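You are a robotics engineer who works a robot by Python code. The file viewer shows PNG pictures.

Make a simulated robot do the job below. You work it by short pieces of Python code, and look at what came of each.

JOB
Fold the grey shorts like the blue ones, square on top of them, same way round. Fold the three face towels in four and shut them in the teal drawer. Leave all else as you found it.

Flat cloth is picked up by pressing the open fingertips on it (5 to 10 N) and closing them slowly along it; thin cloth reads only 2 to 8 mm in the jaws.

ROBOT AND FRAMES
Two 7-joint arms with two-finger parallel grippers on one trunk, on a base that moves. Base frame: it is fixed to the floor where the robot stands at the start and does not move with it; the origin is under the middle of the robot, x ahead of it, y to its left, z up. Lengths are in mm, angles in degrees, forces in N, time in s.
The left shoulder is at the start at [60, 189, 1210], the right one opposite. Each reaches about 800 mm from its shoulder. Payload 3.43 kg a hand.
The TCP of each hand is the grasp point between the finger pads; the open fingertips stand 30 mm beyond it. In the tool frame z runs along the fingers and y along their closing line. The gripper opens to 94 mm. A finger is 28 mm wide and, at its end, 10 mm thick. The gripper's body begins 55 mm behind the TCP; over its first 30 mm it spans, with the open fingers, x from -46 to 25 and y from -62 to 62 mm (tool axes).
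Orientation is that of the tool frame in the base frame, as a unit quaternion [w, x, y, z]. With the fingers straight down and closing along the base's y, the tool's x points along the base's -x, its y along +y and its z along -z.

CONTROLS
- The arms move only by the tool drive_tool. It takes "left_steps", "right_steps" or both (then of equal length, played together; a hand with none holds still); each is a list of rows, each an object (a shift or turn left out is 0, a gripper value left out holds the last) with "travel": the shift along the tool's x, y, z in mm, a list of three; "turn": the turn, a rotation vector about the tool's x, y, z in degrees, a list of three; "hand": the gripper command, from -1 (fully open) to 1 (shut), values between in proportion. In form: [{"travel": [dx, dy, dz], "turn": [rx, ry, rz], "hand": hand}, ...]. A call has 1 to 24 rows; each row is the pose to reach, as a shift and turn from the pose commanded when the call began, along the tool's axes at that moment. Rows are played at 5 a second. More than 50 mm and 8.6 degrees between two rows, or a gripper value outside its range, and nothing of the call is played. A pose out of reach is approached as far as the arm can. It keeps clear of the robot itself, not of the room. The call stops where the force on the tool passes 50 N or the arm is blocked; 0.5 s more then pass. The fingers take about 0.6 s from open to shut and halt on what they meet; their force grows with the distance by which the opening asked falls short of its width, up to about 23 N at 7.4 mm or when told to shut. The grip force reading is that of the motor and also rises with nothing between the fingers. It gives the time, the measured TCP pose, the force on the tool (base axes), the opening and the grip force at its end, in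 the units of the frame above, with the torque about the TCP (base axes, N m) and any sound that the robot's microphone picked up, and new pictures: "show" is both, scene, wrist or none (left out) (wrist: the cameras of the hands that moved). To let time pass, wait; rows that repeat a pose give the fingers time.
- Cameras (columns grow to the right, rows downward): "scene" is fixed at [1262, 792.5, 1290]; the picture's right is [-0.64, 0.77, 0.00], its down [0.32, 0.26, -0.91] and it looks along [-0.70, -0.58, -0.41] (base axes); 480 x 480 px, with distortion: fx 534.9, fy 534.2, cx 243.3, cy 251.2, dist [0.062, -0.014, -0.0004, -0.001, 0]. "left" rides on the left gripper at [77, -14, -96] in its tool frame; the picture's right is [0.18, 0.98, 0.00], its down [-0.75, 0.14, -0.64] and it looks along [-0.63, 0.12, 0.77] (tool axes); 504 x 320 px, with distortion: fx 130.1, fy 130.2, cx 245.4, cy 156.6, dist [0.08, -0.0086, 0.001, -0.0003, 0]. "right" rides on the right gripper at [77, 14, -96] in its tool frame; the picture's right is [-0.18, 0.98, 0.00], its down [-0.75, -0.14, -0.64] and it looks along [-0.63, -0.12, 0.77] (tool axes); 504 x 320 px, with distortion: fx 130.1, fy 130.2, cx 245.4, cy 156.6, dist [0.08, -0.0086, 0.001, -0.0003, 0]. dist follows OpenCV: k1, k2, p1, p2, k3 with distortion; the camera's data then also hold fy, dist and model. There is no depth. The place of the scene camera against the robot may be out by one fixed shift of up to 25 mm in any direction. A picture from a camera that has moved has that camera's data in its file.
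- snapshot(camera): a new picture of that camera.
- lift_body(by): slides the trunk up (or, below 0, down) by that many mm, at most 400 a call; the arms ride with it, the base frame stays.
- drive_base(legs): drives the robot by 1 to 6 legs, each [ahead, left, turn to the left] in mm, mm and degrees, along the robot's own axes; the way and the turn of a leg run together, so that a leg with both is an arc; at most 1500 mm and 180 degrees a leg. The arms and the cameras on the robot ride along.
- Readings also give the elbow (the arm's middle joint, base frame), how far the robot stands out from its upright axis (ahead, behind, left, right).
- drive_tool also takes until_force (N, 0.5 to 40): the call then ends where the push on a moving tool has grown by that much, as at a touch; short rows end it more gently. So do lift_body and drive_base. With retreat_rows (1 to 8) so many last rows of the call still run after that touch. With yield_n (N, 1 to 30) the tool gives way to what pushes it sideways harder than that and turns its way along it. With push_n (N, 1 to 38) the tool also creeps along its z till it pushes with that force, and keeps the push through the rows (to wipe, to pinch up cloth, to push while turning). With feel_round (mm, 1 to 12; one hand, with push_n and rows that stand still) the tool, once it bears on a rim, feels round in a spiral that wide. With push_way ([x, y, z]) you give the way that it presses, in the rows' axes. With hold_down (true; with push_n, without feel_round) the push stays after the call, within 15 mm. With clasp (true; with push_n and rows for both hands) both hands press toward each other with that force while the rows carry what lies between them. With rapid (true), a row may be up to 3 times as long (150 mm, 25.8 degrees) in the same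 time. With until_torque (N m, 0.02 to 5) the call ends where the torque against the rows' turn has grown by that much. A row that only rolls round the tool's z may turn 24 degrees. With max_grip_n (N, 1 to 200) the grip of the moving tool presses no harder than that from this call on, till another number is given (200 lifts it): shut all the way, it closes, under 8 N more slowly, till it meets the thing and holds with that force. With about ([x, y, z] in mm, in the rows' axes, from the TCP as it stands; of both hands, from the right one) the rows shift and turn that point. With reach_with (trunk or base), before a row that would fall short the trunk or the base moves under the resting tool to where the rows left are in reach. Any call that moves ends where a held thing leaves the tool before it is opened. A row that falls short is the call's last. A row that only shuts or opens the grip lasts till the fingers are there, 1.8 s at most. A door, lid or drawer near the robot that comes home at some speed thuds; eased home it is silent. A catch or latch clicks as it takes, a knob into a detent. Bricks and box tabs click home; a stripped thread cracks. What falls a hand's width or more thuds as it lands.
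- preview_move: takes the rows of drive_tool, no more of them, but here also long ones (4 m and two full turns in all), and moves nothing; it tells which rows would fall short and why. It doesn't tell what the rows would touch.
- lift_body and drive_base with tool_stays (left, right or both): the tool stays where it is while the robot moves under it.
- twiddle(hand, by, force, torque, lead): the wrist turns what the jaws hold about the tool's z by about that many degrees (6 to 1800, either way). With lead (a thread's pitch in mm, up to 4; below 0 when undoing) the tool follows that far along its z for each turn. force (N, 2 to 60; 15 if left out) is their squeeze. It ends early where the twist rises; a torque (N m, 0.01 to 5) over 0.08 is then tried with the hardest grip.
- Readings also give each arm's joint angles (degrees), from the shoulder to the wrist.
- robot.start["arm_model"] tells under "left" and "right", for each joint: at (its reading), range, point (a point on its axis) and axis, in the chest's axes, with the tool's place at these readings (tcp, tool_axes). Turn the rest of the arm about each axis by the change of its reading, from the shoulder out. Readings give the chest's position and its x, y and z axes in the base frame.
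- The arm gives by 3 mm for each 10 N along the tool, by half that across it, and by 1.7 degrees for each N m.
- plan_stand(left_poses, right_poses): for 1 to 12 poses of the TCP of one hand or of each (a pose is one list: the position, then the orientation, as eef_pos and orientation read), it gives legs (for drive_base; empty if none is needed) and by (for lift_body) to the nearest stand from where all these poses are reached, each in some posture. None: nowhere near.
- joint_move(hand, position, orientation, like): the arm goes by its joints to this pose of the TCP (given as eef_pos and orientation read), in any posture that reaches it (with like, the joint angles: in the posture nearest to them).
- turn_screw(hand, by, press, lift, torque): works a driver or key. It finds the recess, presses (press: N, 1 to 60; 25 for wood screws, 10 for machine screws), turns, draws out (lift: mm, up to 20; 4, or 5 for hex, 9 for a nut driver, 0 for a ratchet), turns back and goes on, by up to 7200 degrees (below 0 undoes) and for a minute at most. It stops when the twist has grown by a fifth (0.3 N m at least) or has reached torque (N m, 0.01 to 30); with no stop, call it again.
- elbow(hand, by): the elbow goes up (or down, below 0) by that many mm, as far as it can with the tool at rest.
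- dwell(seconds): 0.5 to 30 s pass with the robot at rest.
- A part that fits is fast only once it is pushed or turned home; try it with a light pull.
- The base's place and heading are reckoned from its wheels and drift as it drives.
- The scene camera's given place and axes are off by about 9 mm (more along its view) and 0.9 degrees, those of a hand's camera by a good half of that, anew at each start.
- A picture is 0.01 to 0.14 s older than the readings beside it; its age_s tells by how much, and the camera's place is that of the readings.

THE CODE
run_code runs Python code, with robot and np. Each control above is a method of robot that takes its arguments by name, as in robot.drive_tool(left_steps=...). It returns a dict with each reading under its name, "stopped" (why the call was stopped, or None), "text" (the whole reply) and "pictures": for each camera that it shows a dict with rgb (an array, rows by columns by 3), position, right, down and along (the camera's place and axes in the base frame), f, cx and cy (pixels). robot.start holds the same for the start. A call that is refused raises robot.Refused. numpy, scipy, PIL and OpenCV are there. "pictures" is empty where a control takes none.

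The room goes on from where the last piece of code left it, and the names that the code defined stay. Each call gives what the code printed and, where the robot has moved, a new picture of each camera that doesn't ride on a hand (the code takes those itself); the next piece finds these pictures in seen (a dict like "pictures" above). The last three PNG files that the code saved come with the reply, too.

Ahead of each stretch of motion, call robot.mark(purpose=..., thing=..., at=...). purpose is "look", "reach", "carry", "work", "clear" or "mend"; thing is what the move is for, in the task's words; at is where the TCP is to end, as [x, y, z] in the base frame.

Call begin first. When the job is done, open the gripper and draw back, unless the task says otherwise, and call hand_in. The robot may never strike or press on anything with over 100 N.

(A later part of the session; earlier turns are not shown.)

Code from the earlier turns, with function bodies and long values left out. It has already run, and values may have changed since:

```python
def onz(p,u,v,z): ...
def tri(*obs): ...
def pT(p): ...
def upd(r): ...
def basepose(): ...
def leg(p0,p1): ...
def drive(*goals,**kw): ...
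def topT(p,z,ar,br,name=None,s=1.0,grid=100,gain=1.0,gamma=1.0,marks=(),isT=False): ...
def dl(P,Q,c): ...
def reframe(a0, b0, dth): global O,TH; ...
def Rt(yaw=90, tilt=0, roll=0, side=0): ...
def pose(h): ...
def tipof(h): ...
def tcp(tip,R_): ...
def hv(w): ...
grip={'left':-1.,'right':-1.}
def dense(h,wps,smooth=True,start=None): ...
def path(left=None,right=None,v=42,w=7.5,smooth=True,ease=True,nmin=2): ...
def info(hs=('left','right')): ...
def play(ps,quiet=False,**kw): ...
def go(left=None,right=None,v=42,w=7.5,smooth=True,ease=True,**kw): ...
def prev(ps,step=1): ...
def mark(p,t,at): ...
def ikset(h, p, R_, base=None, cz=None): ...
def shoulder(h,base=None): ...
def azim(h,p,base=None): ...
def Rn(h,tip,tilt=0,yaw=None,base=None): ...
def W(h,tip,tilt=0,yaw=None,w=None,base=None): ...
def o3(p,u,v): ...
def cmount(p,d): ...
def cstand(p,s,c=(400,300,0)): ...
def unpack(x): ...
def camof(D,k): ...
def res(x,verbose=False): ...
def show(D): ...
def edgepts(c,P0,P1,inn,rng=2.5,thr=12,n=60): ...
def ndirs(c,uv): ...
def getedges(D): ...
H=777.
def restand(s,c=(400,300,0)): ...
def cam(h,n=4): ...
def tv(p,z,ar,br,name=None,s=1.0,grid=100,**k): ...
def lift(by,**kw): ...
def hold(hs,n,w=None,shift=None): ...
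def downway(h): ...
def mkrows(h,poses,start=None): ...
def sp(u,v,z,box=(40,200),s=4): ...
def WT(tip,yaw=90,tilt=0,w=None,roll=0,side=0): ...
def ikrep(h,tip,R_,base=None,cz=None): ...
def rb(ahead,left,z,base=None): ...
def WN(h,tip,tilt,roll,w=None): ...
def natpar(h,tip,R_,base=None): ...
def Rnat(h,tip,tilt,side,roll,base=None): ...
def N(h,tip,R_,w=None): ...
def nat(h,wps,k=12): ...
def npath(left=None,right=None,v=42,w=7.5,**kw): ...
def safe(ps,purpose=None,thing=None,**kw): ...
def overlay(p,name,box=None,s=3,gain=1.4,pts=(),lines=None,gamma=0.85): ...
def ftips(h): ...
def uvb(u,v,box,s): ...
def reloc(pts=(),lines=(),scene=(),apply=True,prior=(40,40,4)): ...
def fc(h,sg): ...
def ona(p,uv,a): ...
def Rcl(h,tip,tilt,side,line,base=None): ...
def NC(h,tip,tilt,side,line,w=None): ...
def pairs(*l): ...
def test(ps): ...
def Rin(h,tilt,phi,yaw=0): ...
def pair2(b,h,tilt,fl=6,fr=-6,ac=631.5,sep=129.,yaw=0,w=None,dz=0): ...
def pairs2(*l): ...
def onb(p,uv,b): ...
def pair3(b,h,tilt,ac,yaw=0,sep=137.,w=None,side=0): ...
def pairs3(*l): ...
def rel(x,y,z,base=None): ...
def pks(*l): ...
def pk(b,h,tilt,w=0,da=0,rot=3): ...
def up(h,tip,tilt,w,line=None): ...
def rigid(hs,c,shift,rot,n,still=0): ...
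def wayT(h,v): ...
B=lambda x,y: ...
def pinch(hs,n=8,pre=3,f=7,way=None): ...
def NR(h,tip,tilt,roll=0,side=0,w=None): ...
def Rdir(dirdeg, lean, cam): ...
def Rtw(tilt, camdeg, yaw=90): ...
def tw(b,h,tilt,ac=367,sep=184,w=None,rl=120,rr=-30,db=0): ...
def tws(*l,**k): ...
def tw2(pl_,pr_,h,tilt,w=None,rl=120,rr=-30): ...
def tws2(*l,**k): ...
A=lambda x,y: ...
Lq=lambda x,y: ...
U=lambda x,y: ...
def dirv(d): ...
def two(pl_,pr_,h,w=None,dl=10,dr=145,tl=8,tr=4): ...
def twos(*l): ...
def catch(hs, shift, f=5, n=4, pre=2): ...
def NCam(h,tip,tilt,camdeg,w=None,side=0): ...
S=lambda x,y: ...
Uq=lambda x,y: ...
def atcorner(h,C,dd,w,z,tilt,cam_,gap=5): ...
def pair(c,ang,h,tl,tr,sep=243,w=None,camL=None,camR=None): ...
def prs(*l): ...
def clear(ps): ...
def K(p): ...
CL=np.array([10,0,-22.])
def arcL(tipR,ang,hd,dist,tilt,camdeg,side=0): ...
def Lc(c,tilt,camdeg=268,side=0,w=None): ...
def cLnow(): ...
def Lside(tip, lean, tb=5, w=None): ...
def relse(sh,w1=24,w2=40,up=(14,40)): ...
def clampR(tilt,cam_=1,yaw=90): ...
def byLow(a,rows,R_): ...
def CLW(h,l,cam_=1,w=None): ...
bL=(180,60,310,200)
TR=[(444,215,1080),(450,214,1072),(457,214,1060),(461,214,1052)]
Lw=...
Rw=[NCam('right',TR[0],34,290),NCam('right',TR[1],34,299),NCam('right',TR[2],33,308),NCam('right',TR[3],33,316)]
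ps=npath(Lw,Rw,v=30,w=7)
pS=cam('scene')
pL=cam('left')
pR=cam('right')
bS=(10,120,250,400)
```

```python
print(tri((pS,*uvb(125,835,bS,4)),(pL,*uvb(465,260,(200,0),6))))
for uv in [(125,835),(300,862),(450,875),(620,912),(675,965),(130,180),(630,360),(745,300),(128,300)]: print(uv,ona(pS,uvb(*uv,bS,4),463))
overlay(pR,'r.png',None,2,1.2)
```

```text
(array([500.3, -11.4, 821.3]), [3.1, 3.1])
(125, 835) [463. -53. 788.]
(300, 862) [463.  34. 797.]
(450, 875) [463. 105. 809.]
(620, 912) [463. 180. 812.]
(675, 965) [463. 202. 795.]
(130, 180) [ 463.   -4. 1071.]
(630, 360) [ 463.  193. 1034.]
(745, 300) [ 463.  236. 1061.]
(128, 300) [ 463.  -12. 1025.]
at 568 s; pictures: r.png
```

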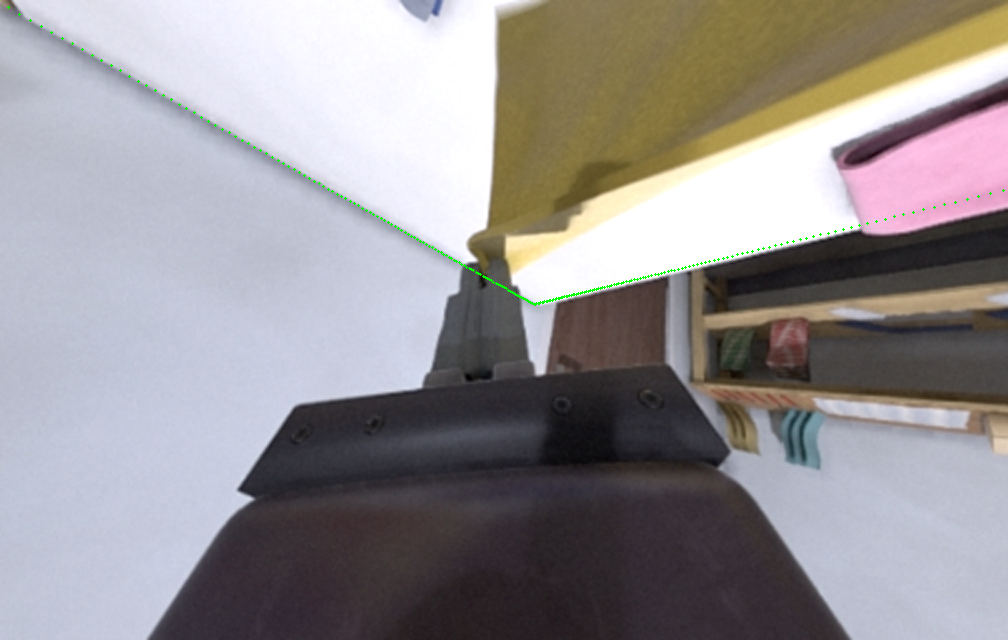

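```python
AH=[(455,256,25),(428,224,20),(363,170,14),(280,122,8)]
Lw=[Lc((a-3,-36,H+h-1),tl) for a,h,tl in AH]
Rw=[NCam('right',(a,208,H+h),tr,316) for (a,h,tl),tr in zip(AH,(35,37,39,41))]
ps=npath(Lw,Rw,v=26,w=7); print(round(clear(ps)),test(ps))
safe(ps,'work','yellow face towel')
pS=cam('scene'); pL=cam('left'); pR=cam('right')
overlay(pS,'s.png',(20,170,300,420),3.5,1.3,lines=[])
tv(pS,H+4,(200,550),(-80,300),'t.png',2.4,50,gain=1.3); tv(pL,H+4,(200,550),(-80,300),'t2.png',2.4,50,gain=1.2)
```

```text
164 every row is in reach
rows 11 t 572.6 stopped None ["left joints allow a turn about the tool's z of: [180.0, -160.0]", "right joints allow a turn about the tool's z of: [350.0, -310.0]"] chest z 1306.5
left tip [278.7 -24.2 877.9] z [ 0.03  0.14 -0.99] F [0.4 0.3 0.8] w 6.5 g 22.9 J [-8, 55, 29, 111, -1, -23, 7]
right tip [279.1 207.6 899.2] z [-0.35  0.55 -0.76] F [-1.2 -1.2  0. ] w 2.7 g 23.2 J [-33, 65, 59, 14, -18, 1, 1]
at 573 s; pictures: scene, s.png, t.png, t2.png
```

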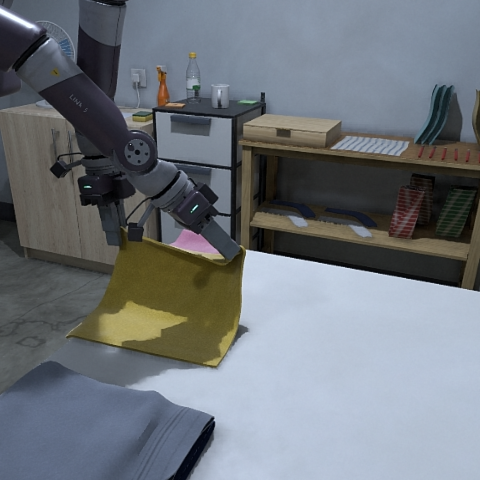

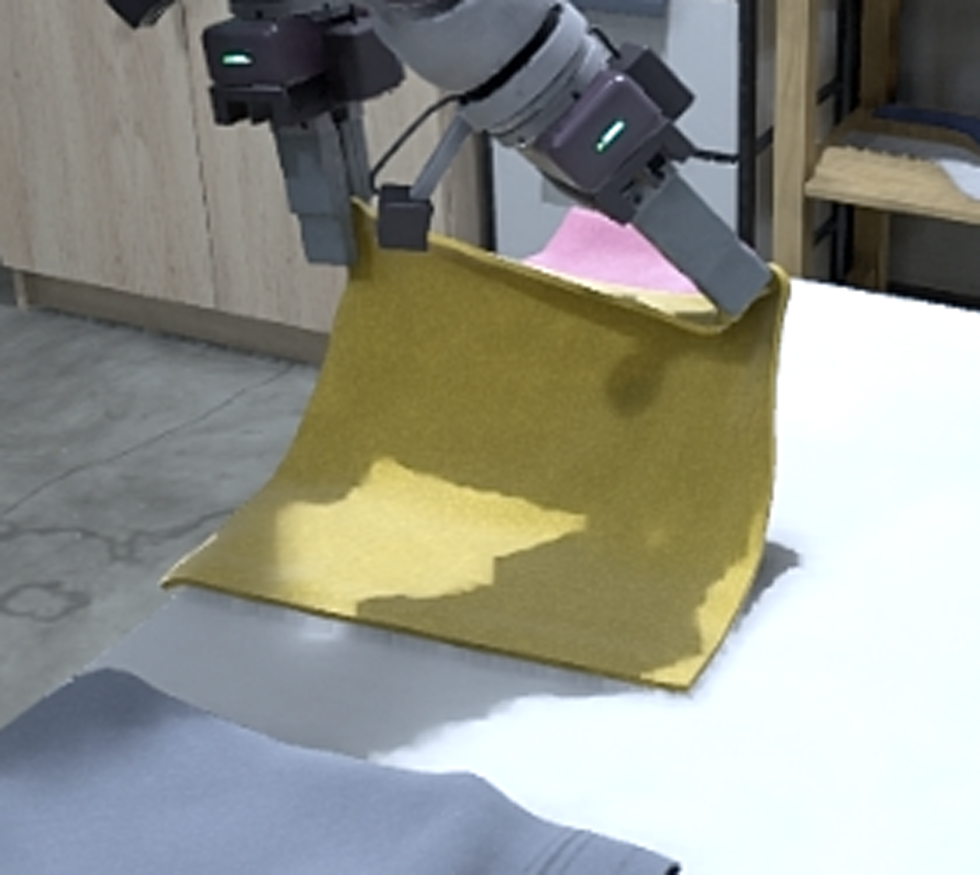

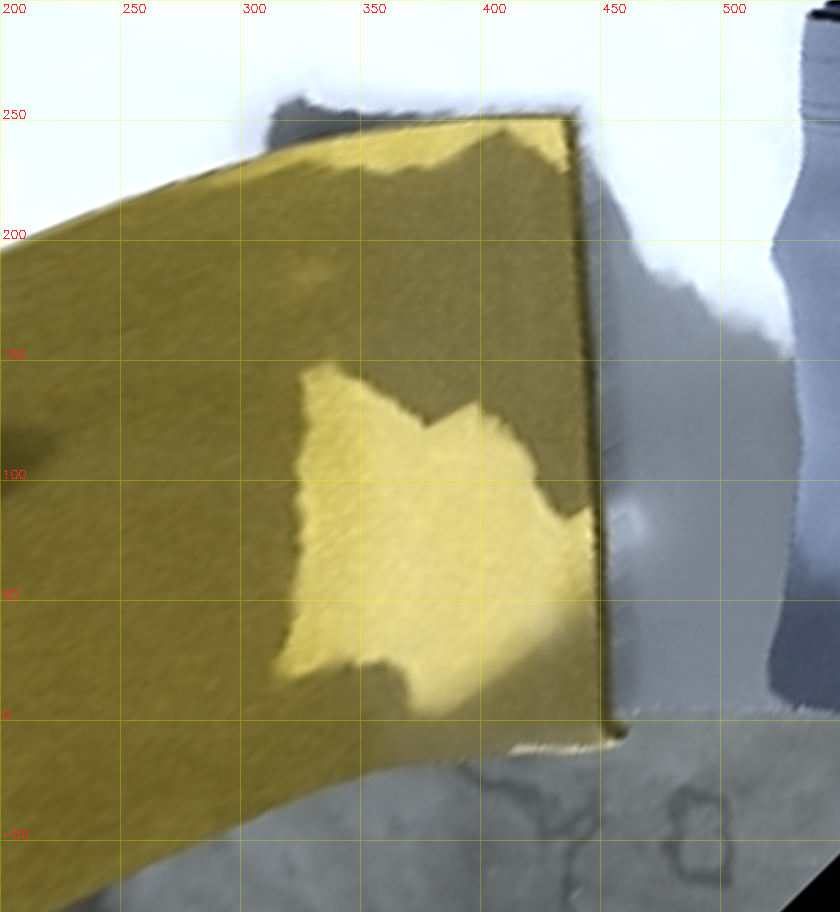

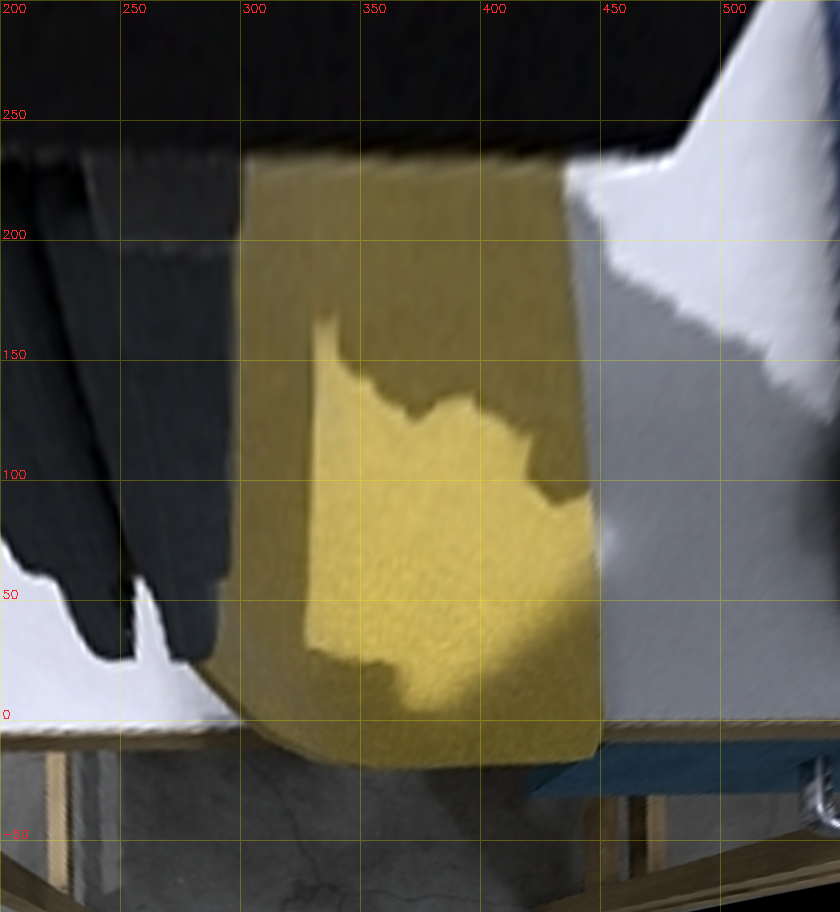

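```python
RA=[(302,211,122,40),(338,214,110,37),(378,216,82,33),(404,217,52,30),(418,218,25,28)]
LA=[(302,-21,100,8),(340,-18,90,7),(380,-16,66,6),(403,-15,41,5),(416,-14,20,5)]
Rw=[NCam('right',(a,b,H+h),tr,318) for a,b,h,tr in RA]
Lw=[NCam('left',(a,b,H+h),tl,270) for a,b,h,tl in LA]
ps=npath(Lw,Rw,v=24,w=7); print(len(ps['left']),round(clear(ps)),test(ps))
safe(ps,'work','yellow face towel')
pS=cam('scene'); pL=cam('left'); pR=cam('right')
overlay(pS,'s.png',(30,240,270,410),4,1.3,lines=[])
tv(pR,H+6,(260,540),(-80,300),'t.png',2.4,50,gain=1.2); overlay(pL,'l.png',(130,0,380,200),4,1.2)
```

```text
9 151 every row is in reach
rows 9 t 575.5 stopped None ["left joints allow a turn about the tool's z of: [200.0, -140.0]", "right joints allow a turn about the tool's z of: [360.0, -300.0]"] chest z 1301.4
left tip [415.7 -13.3 796.2] z [ 0.04  0.08 -1.  ] F [0.  0.4 1.4] w 6.5 g 23.0 J [-31, 74, 18, 92, 3, -9, 29]
right tip [418.2 219.1 802. ] z [-0.17  0.44 -0.88] F [-1.2 -1.   0.3] w 2.7 g 23.0 J [-20, 85, 23, 44, -23, -1, -8]
at 576 s; pictures: scene, s.png, t.png, l.png
```

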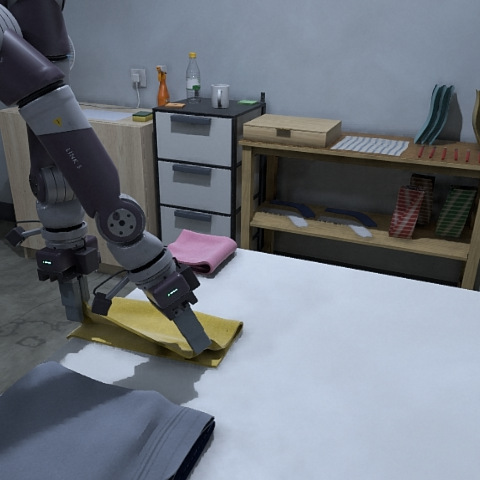

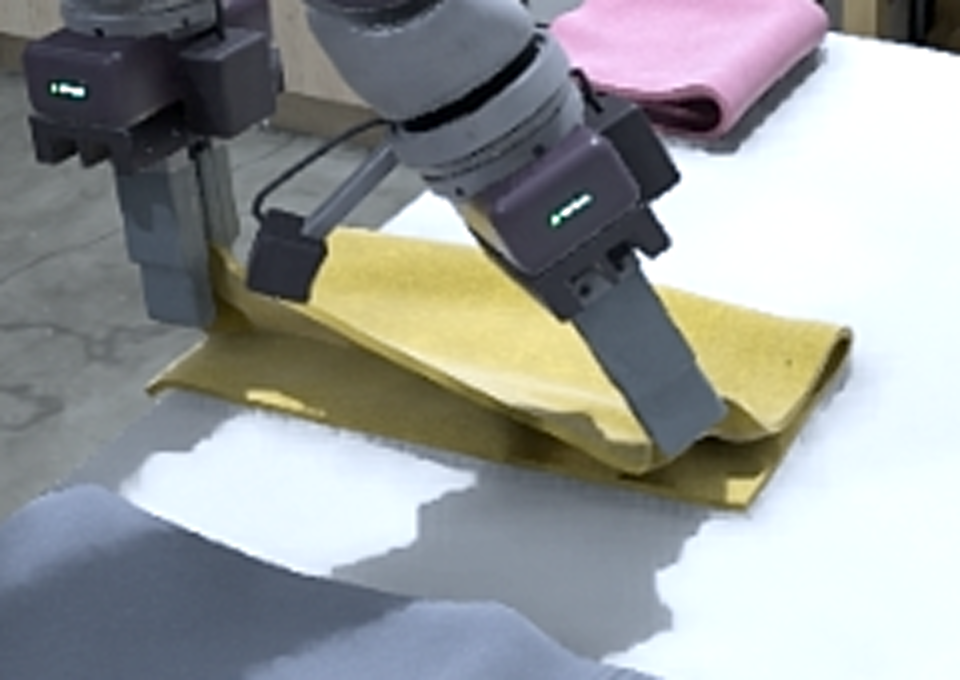

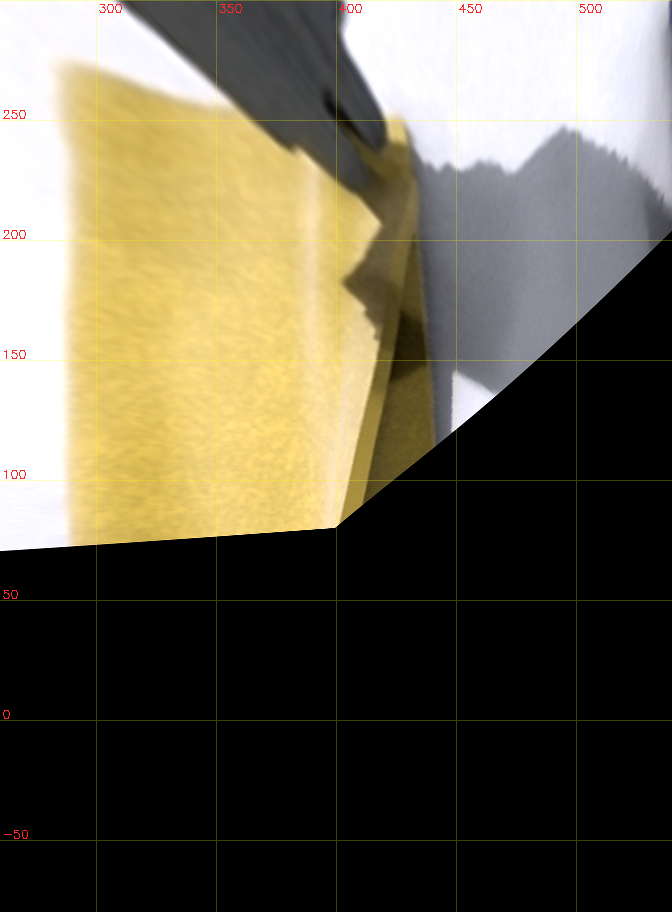

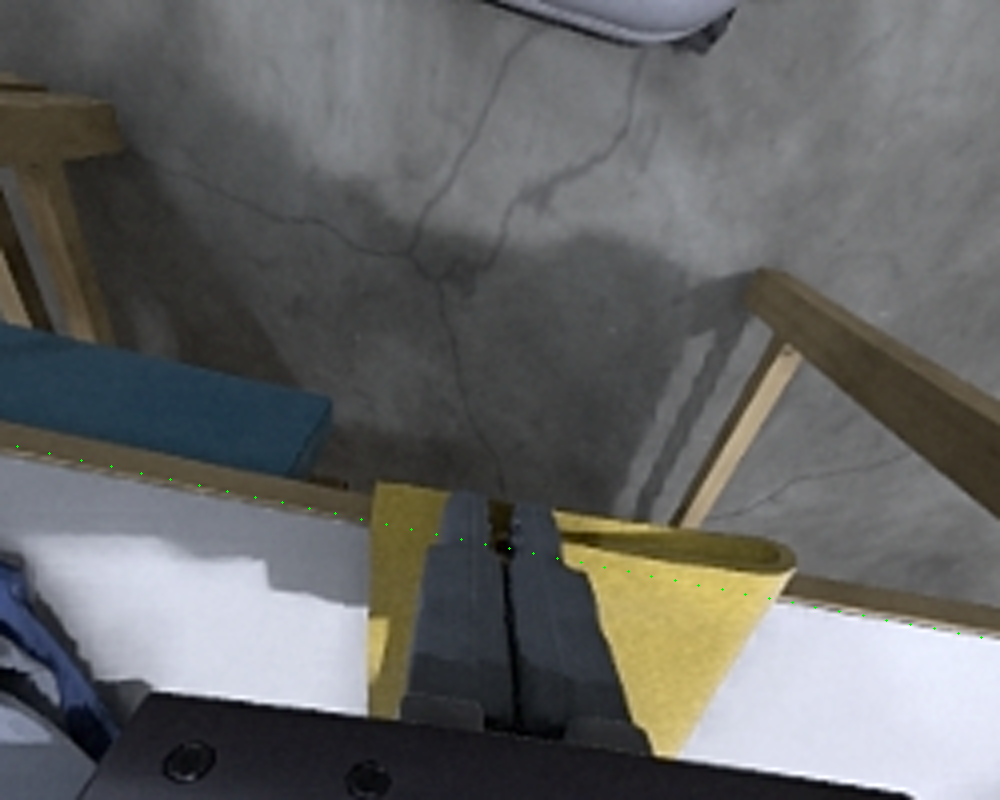

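```python
ps=relse({'left':(1,-6,-1),'right':(1,-3,-3)},w1=26,w2=44,up=(20,55,85))
safe(ps,'clear','yellow face towel')
pS=cam('scene'); pL=cam('left'); pR=cam('right')
overlay(pS,'s.png',(30,240,270,410),4,1.3,lines=[])
tv(pS,H+9,(260,540),(-80,300),'t.png',2.4,50,gain=1.3); tv(pL,H+9,(260,540),(-80,300),'t2.png',2.4,50,gain=1.2)
```

```text
rows 6 t 578.0 stopped None ["left joints allow a turn about the tool's z of: [200.0, -300.0]", "right joints allow a turn about the tool's z of: [360.0, -300.0]"] chest z 1301.4
left tip [416.6 -19.2 880. ] z [ 0.04  0.08 -1.  ] F [-0.1 -0.1  1.1] w 43.5 g 0.0 J [-32, 58, 19, 105, 4, -7, 29]
right tip [418.8 215.  884.3] z [-0.16  0.44 -0.88] F [-1.7 -0.4 -0.2] w 43.7 g 0.1 J [-20, 62, 38, 51, -22, 0, -9]
at 578 s; pictures: scene, s.png, t.png, t2.png
```

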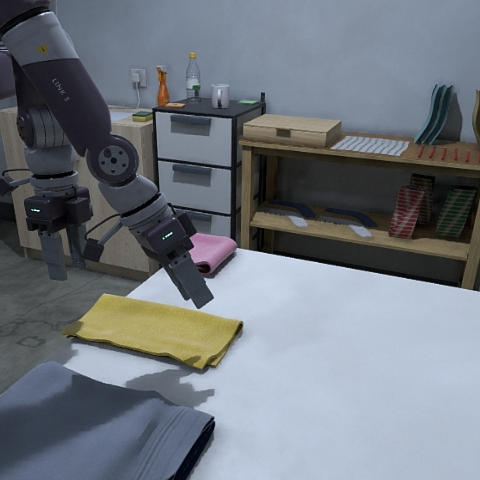

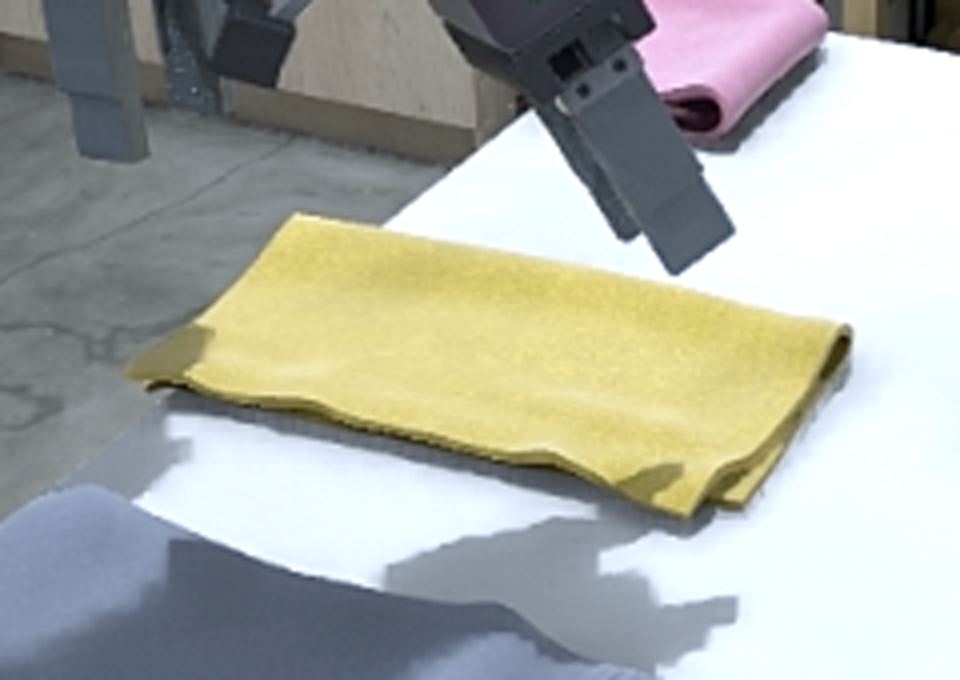

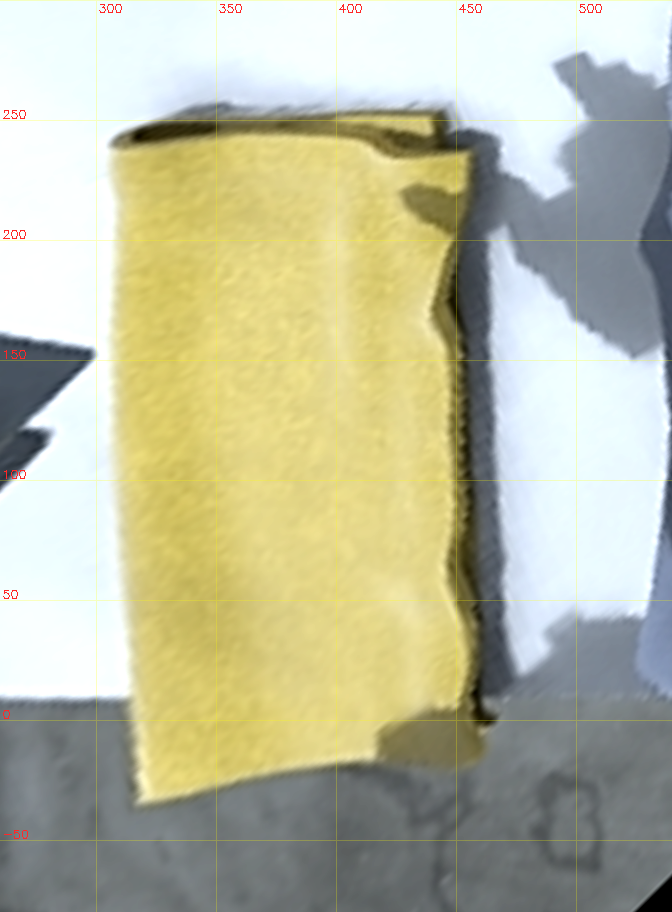

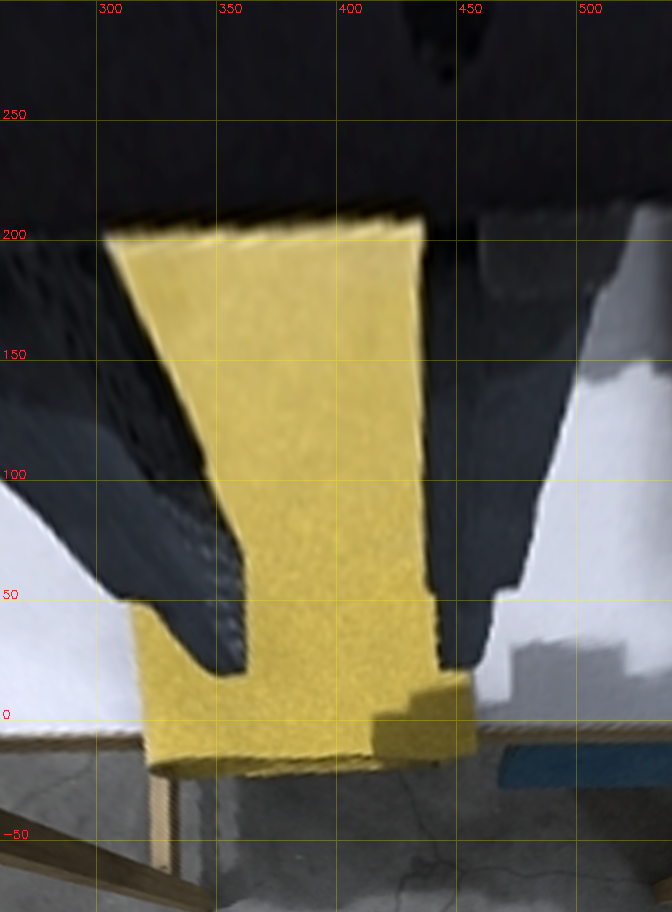

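```python
mark('reach','yellow face towel',(389,-40,810))
drive((550,-371,90))
Rc=clampR(55,1); yv=Rc.apply([0,1,0]); 
tpre=np.array([389,-48,H-19])+yv*32
Lw=[NCam('left',(470,-48,870),26,225,54),N('left',tpre+[0,-8,35],clampR(52,1),64),N('left',tpre,Rc,64)]
Rw=[NCam('right',(620,205,925),30,300,44),NCam('right',(680,195,965),33,285,44),NCam('right',(700,190,975),33,280,44)]
ps=npath(Lw,Rw,v=36,w=8); print(len(ps['left']),round(clear(ps)),test(ps))
safe(ps,'reach','yellow face towel')
pS=cam('scene'); pL=cam('left')
overlay(pL,'l.png',(170,40,330,210),6,1.2,pts=[(389,-3,H-15),(389,-19,H+4)])
```

```text
legs [[ 3.100e+00 -1.266e+02 -1.000e-01]] stopped None base [ 551.9 -368.8   89.9]
16 170 every row is in reach
rows 16 t 583.8 stopped None ["left joints allow a turn about the tool's z of: [90.0, -250.0]", "right joints allow a turn about the tool's z of: [340.0, -330.0]"] chest z 1301.5
left tip [387.9 -29.2 784.4] z [ 0.    0.82 -0.57] F [-0.4 -0.2  1.4] w 64.5 g 0.0 J [-16, 93, 47, 80, 13, -93, -80]
right tip [698.9 189.3 975.4] z [-0.04  0.54 -0.84] F [-1.2 -0.6  0.7] w 43.7 g 0.0 J [-5, 16, 90, 38, -10, 2, 4]
at 584 s; pictures: scene, l.png
```

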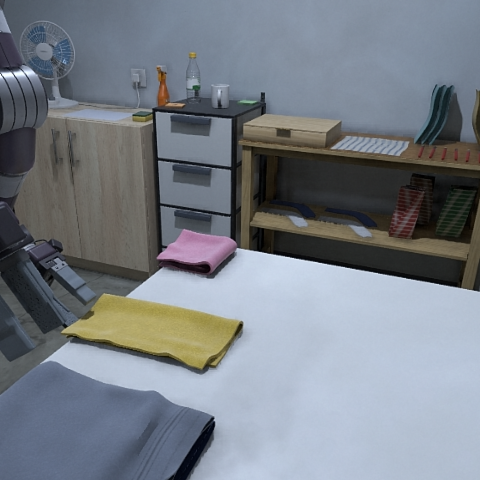

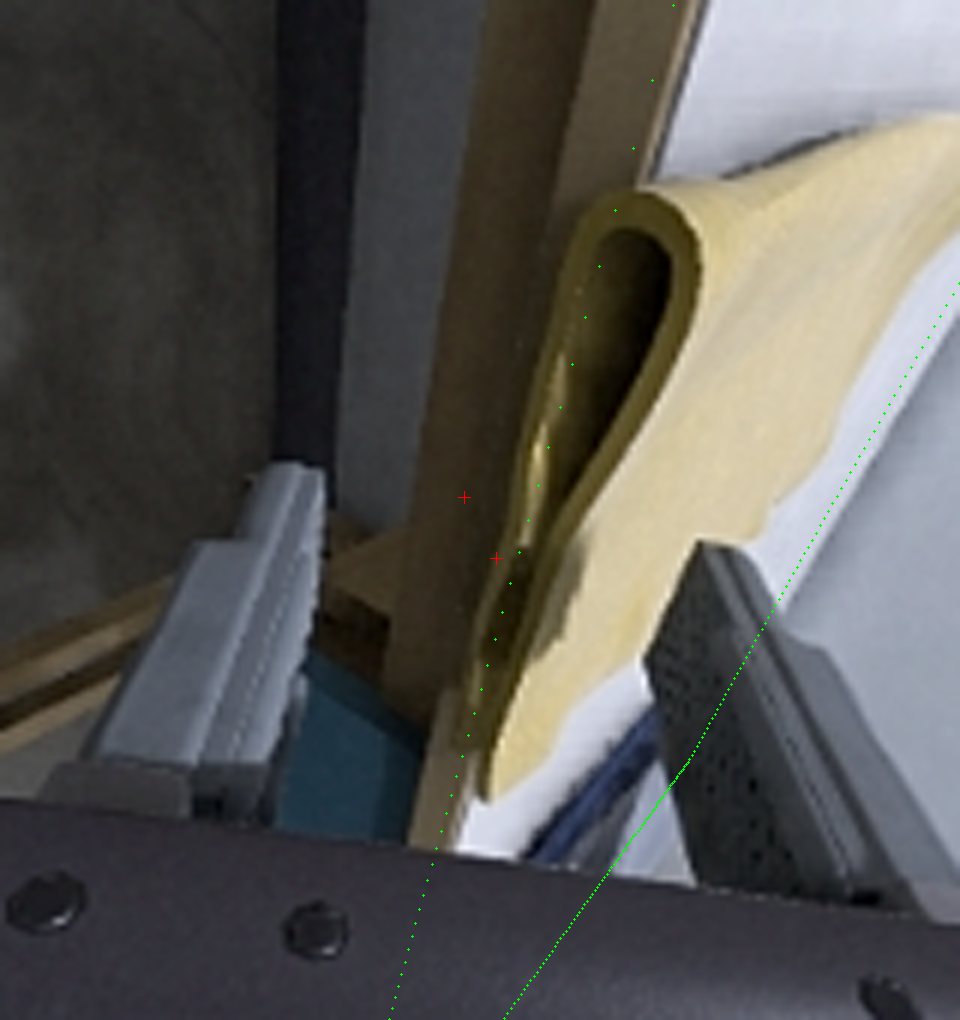

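```python
def scoop(h,a,R_,db=0,zt=11,w0=64,wl=18):
    ps={h:byLow(a,[(-26+db,-18,w0),(-8+db,-15,w0-8),(-3+db,-7,w0-22),(-4+db,-1,wl+10)],R_)}
    t=np.array([a,-1+db,H+zt]); ps[h]+=[(tcp(t,R_),R_,hv(wl)),(tcp(t,R_),R_,1.0)]
    return ps
p_,R_=pose('left'); ps=scoop('left',389,R_)
safe(ps,'reach','yellow face towel')
pL=cam('left'); overlay(pL,'l.png',(170,40,330,210),6,1.2)
```

```text
rows 6 t 586.1 stopped None ["left joints allow a turn about the tool's z of: [90.0, -250.0]"] chest z 1301.5
left tip [389.1  -1.2 788.1] z [-0.    0.82 -0.57] F [-0.1 -1.2  3.6] w 5.5 g 18.8 J [-13, 90, 45, 80, 11, -90, -83]
at 586 s; pictures: scene, l.png
```

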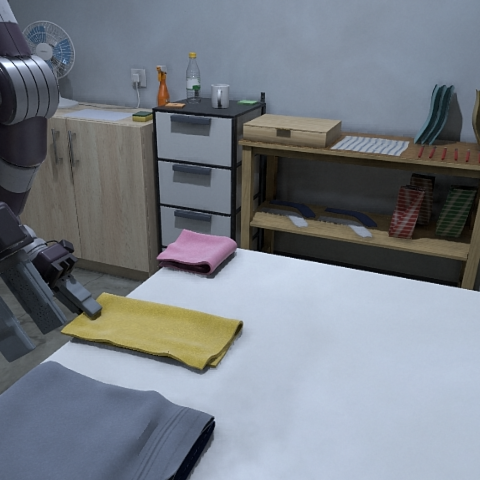

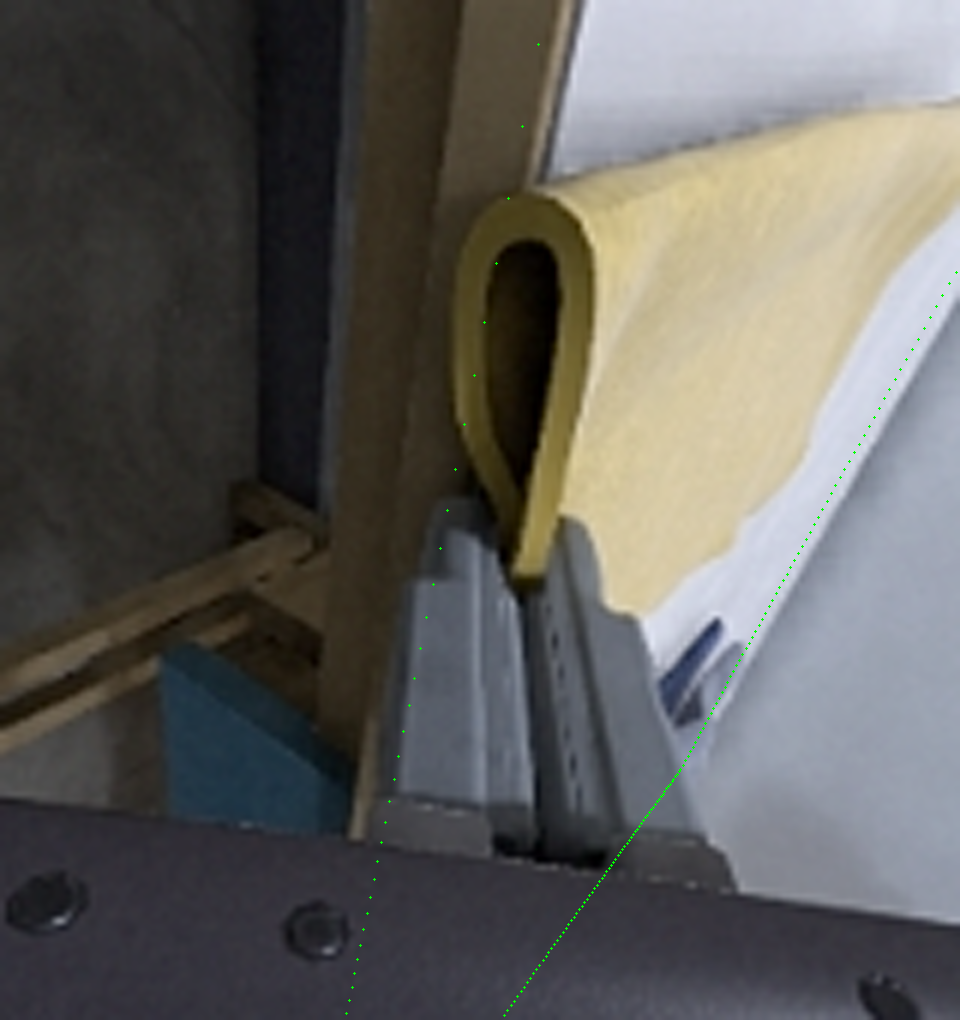

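```python
Lw=CLW('left',[(388,10,70,48),(375,34,170,38),(335,26,256,32),(280,-15,272,29),(252,-42,246,28),(252,-42,218,28),(252,16,202,28),(252,80,168,30),(252,128,124,33)])
ps=npath(Lw,None,v=30,w=7); print(len(ps['left']),test(ps))
safe(ps,'work','yellow face towel')
pS=cam('scene'); pL=cam('left')
overlay(pS,'s.png',(70,170,260,340),5,1.3); overlay(pL,'l.png',(40,0,360,220),3.1,1.2)
tv(pL,H+5,(120,380),(-80,220),'t.png',3,50,gain=1.2)
```

```text
22 every row is in reach
rows 22 t 591.5 stopped None ["left joints allow a turn about the tool's z of: [80.0, -260.0]"] chest z 1300.3
left tip [252.5 127.4 900.1] z [ 0.    0.54 -0.84] F [ 0.2 -0.4  1.1] w 5.5 g 19.1 J [20, 58, 25, 98, -20, -34, -90]
at 592 s; pictures: scene, s.png, l.png, t.png
```

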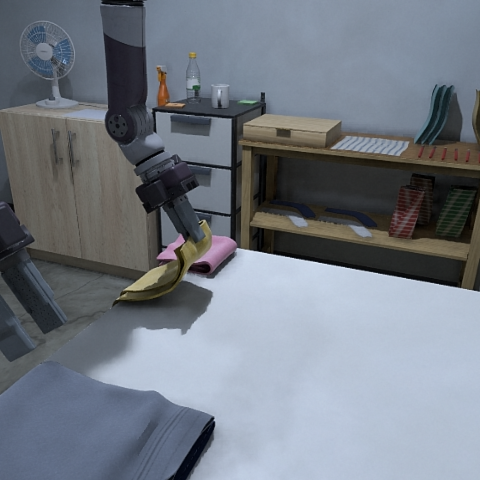

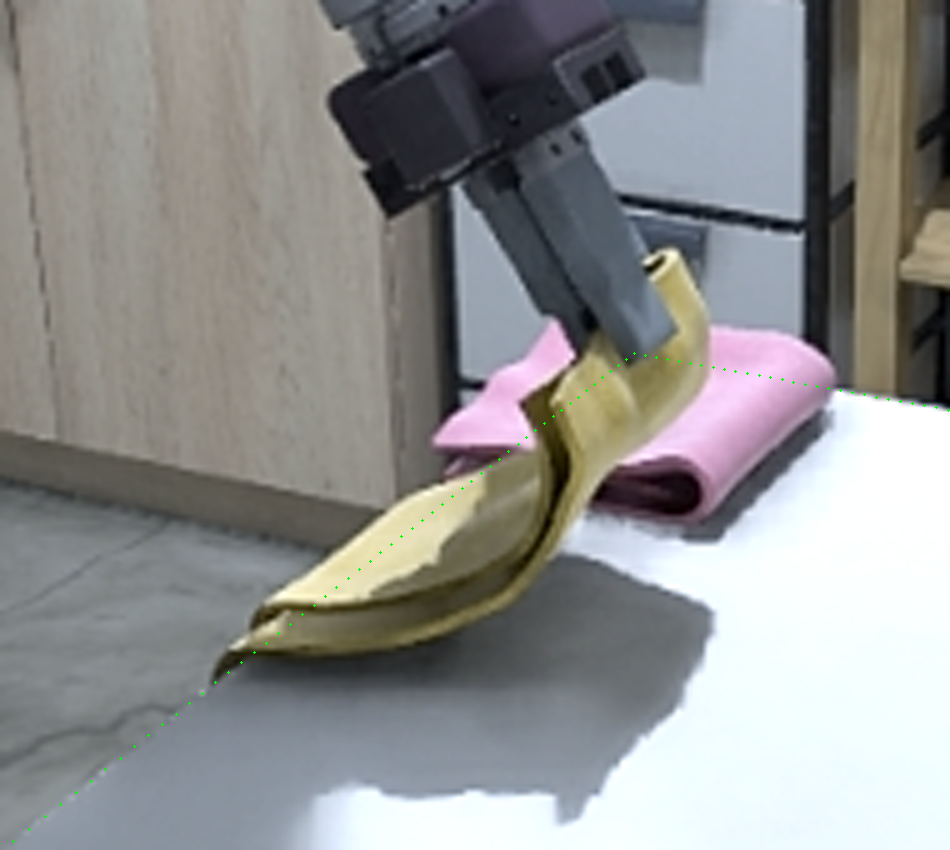

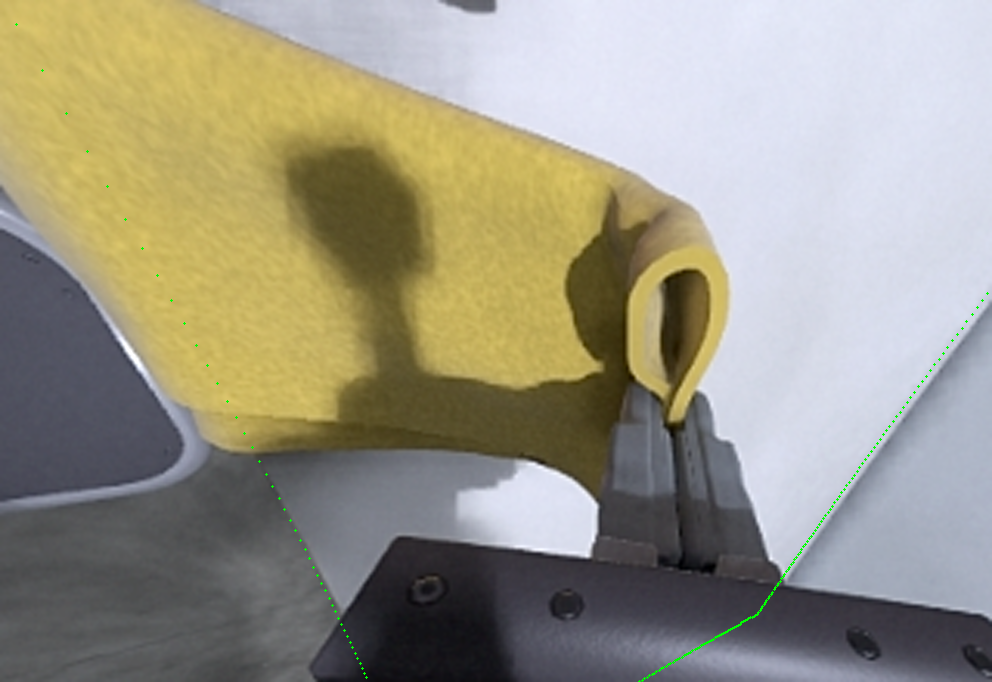

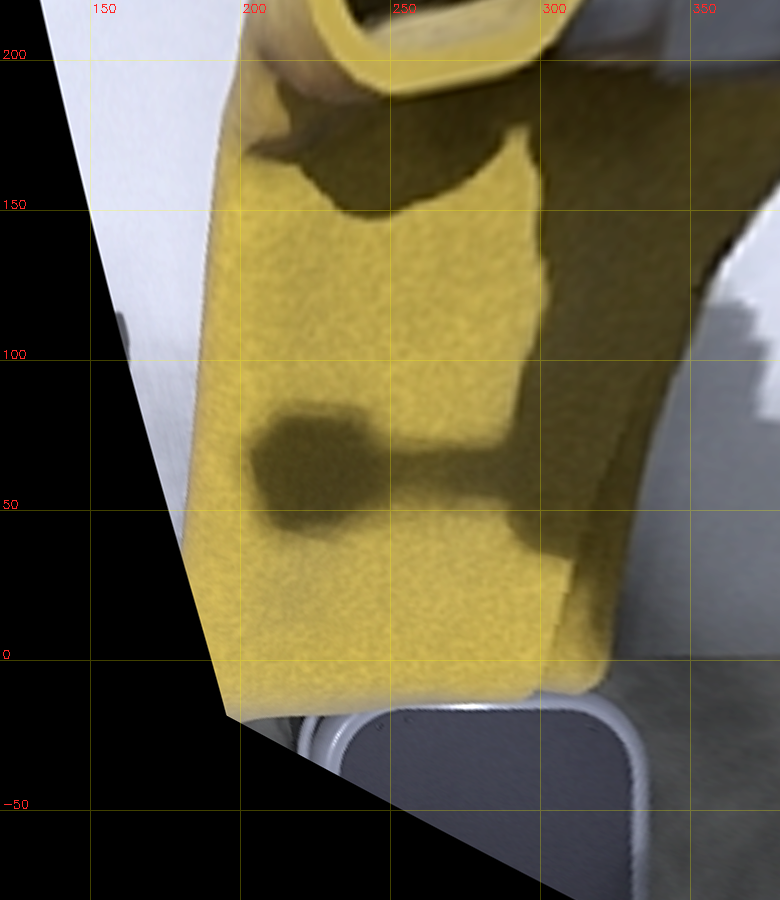

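```python
bS=(70,170,260,340)
P=[ona(pS,uvb(*uv,bS,5),322) for uv in [(565,400),(580,450),(565,520),(510,600),(400,645),(300,655),(240,648),(222,660),(214,682)]]
print(np.array(P)); print(np.linalg.norm(np.diff(np.array(P),axis=0),axis=1).cumsum().round())
overlay(pS,'s.png',(100,250,200,320),9,1.3)
```

```text
[[322. 138. 909.]
 [322. 143. 891.]
 [322. 137. 863.]
 [322. 114. 827.]
 [322.  68. 799.]
 [322.  25. 785.]
 [322.  -1. 782.]
 [322. -10. 775.]
 [322. -14. 764.]]
[ 19.  47.  90. 144. 189. 215. 227. 238.]
at 592 s; pictures: s.png
```

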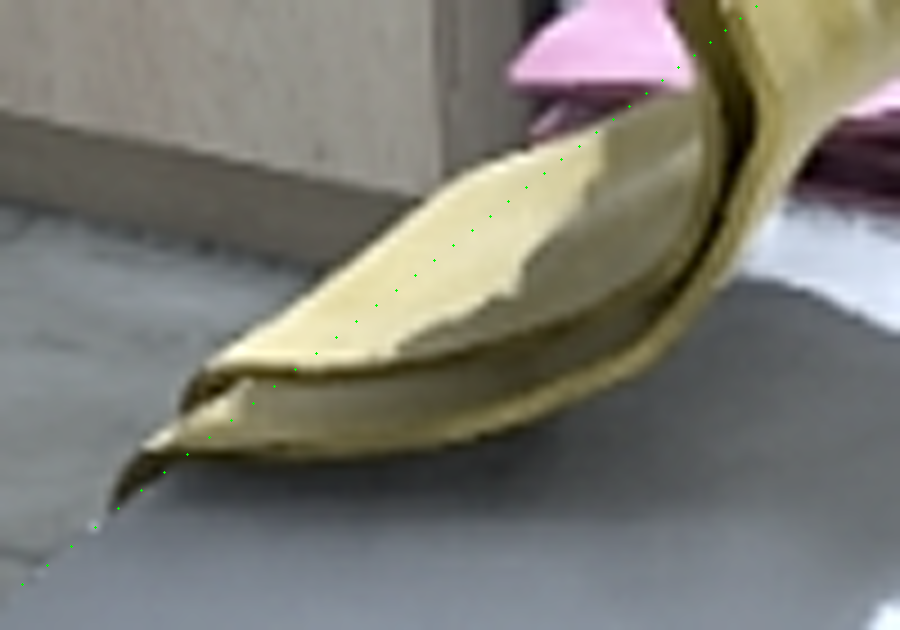

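```python
ps=npath(CLW('left',[(252,158,114,34)]),None,v=16,w=7); safe(ps,'work','yellow face towel')
pS=cam('scene'); pL=cam('left')
overlay(pS,'s.png',(100,200,240,320),7,1.3)
tv(pL,H+5,(120,380),(-80,220),'t.png',3,50,gain=1.2)
```

```text
rows 3 t 592.5 stopped None ["left joints allow a turn about the tool's z of: [90.0, -260.0]"] chest z 1300.3
left tip [251.6 159.  891.4] z [ 0.    0.56 -0.83] F [ 0.2 -0.9  0.6] w 5.5 g 19.2 J [18, 62, 23, 92, -20, -31, -88]
at 593 s; pictures: scene, s.png, t.png
```

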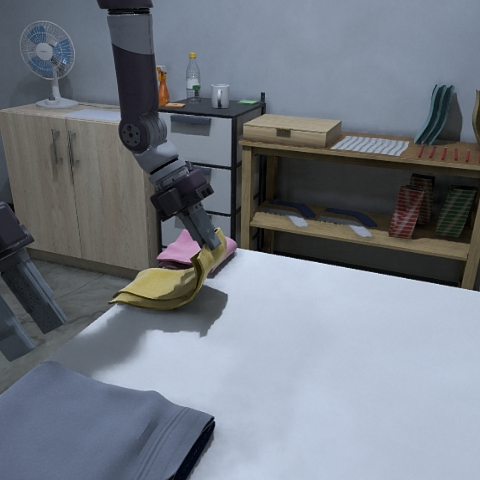

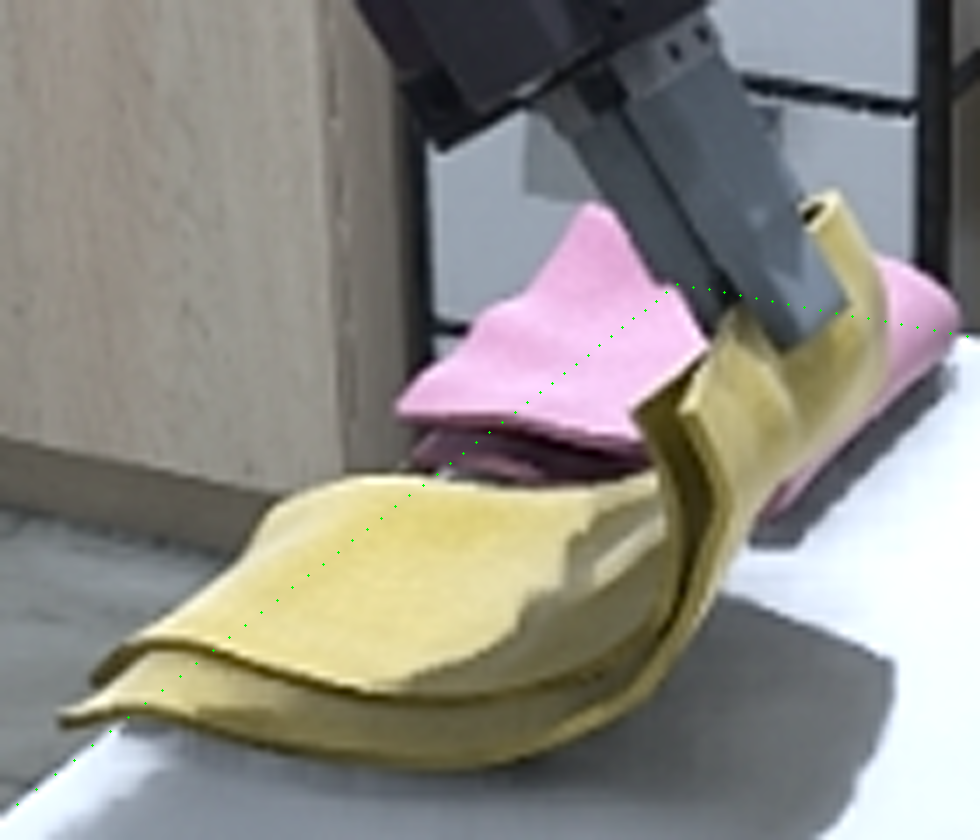

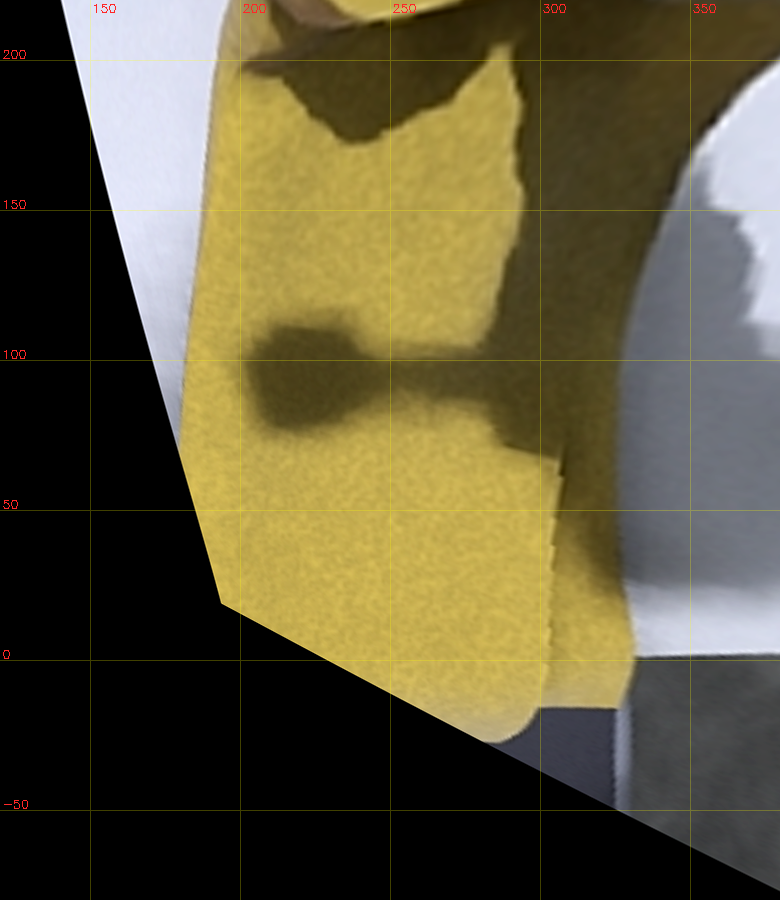

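```python
bS=(100,200,240,320)
for nm,uv,z in [('outer corner',(58,720),H-2),('outer edge',(350,760),H+2),('outer edge',(450,768),H+2),('inner edge',(360,695),H+8),('inner edge',(450,703),H+8),('inner corner',(95,682),H),('inner hump',(170,645),H+15)]:
    print(nm,onz(pS,*uvb(*uv,bS,7),z).round())
overlay(pL,'l.png',(0,0,300,200),3.3,1.2)
```

```text
outer corner [329. -18. 775.]
outer edge [323.  67. 779.]
outer edge [316.  93. 779.]
inner edge [301.  57. 785.]
inner edge [295.  81. 785.]
inner corner [311. -19. 777.]
inner hump [308.   4. 792.]
at 593 s; pictures: l.png
```

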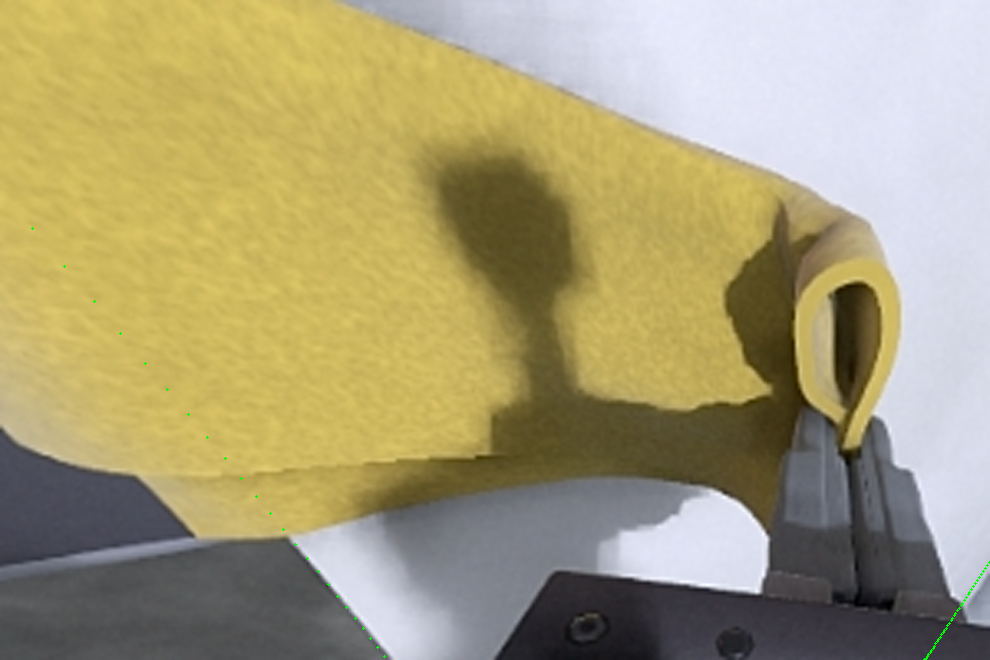

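```python
Lw=CLW('left',[(251,124,115,34),(251,80,103,34),(250,35,72,34),(250,2,31,35)])
ps=npath(Lw,None,v=24,w=7); safe(ps,'work','yellow face towel')
pS=cam('scene'); pL=cam('left')
overlay(pS,'s.png',(90,220,230,330),7,1.3); overlay(pL,'l.png',(100,0,400,220),3.3,1.2)
```

```text
rows 9 t 594.9 stopped None ["left joints allow a turn about the tool's z of: [70.0, -280.0]"] chest z 1300.3
left tip [249.6   1.3 807.1] z [-0.    0.57 -0.82] F [-0.1 -0.1  0.7] w 5.5 g 18.9 J [32, 72, 39, 93, -21, -57, -106]
at 595 s; pictures: scene, s.png, l.png
```

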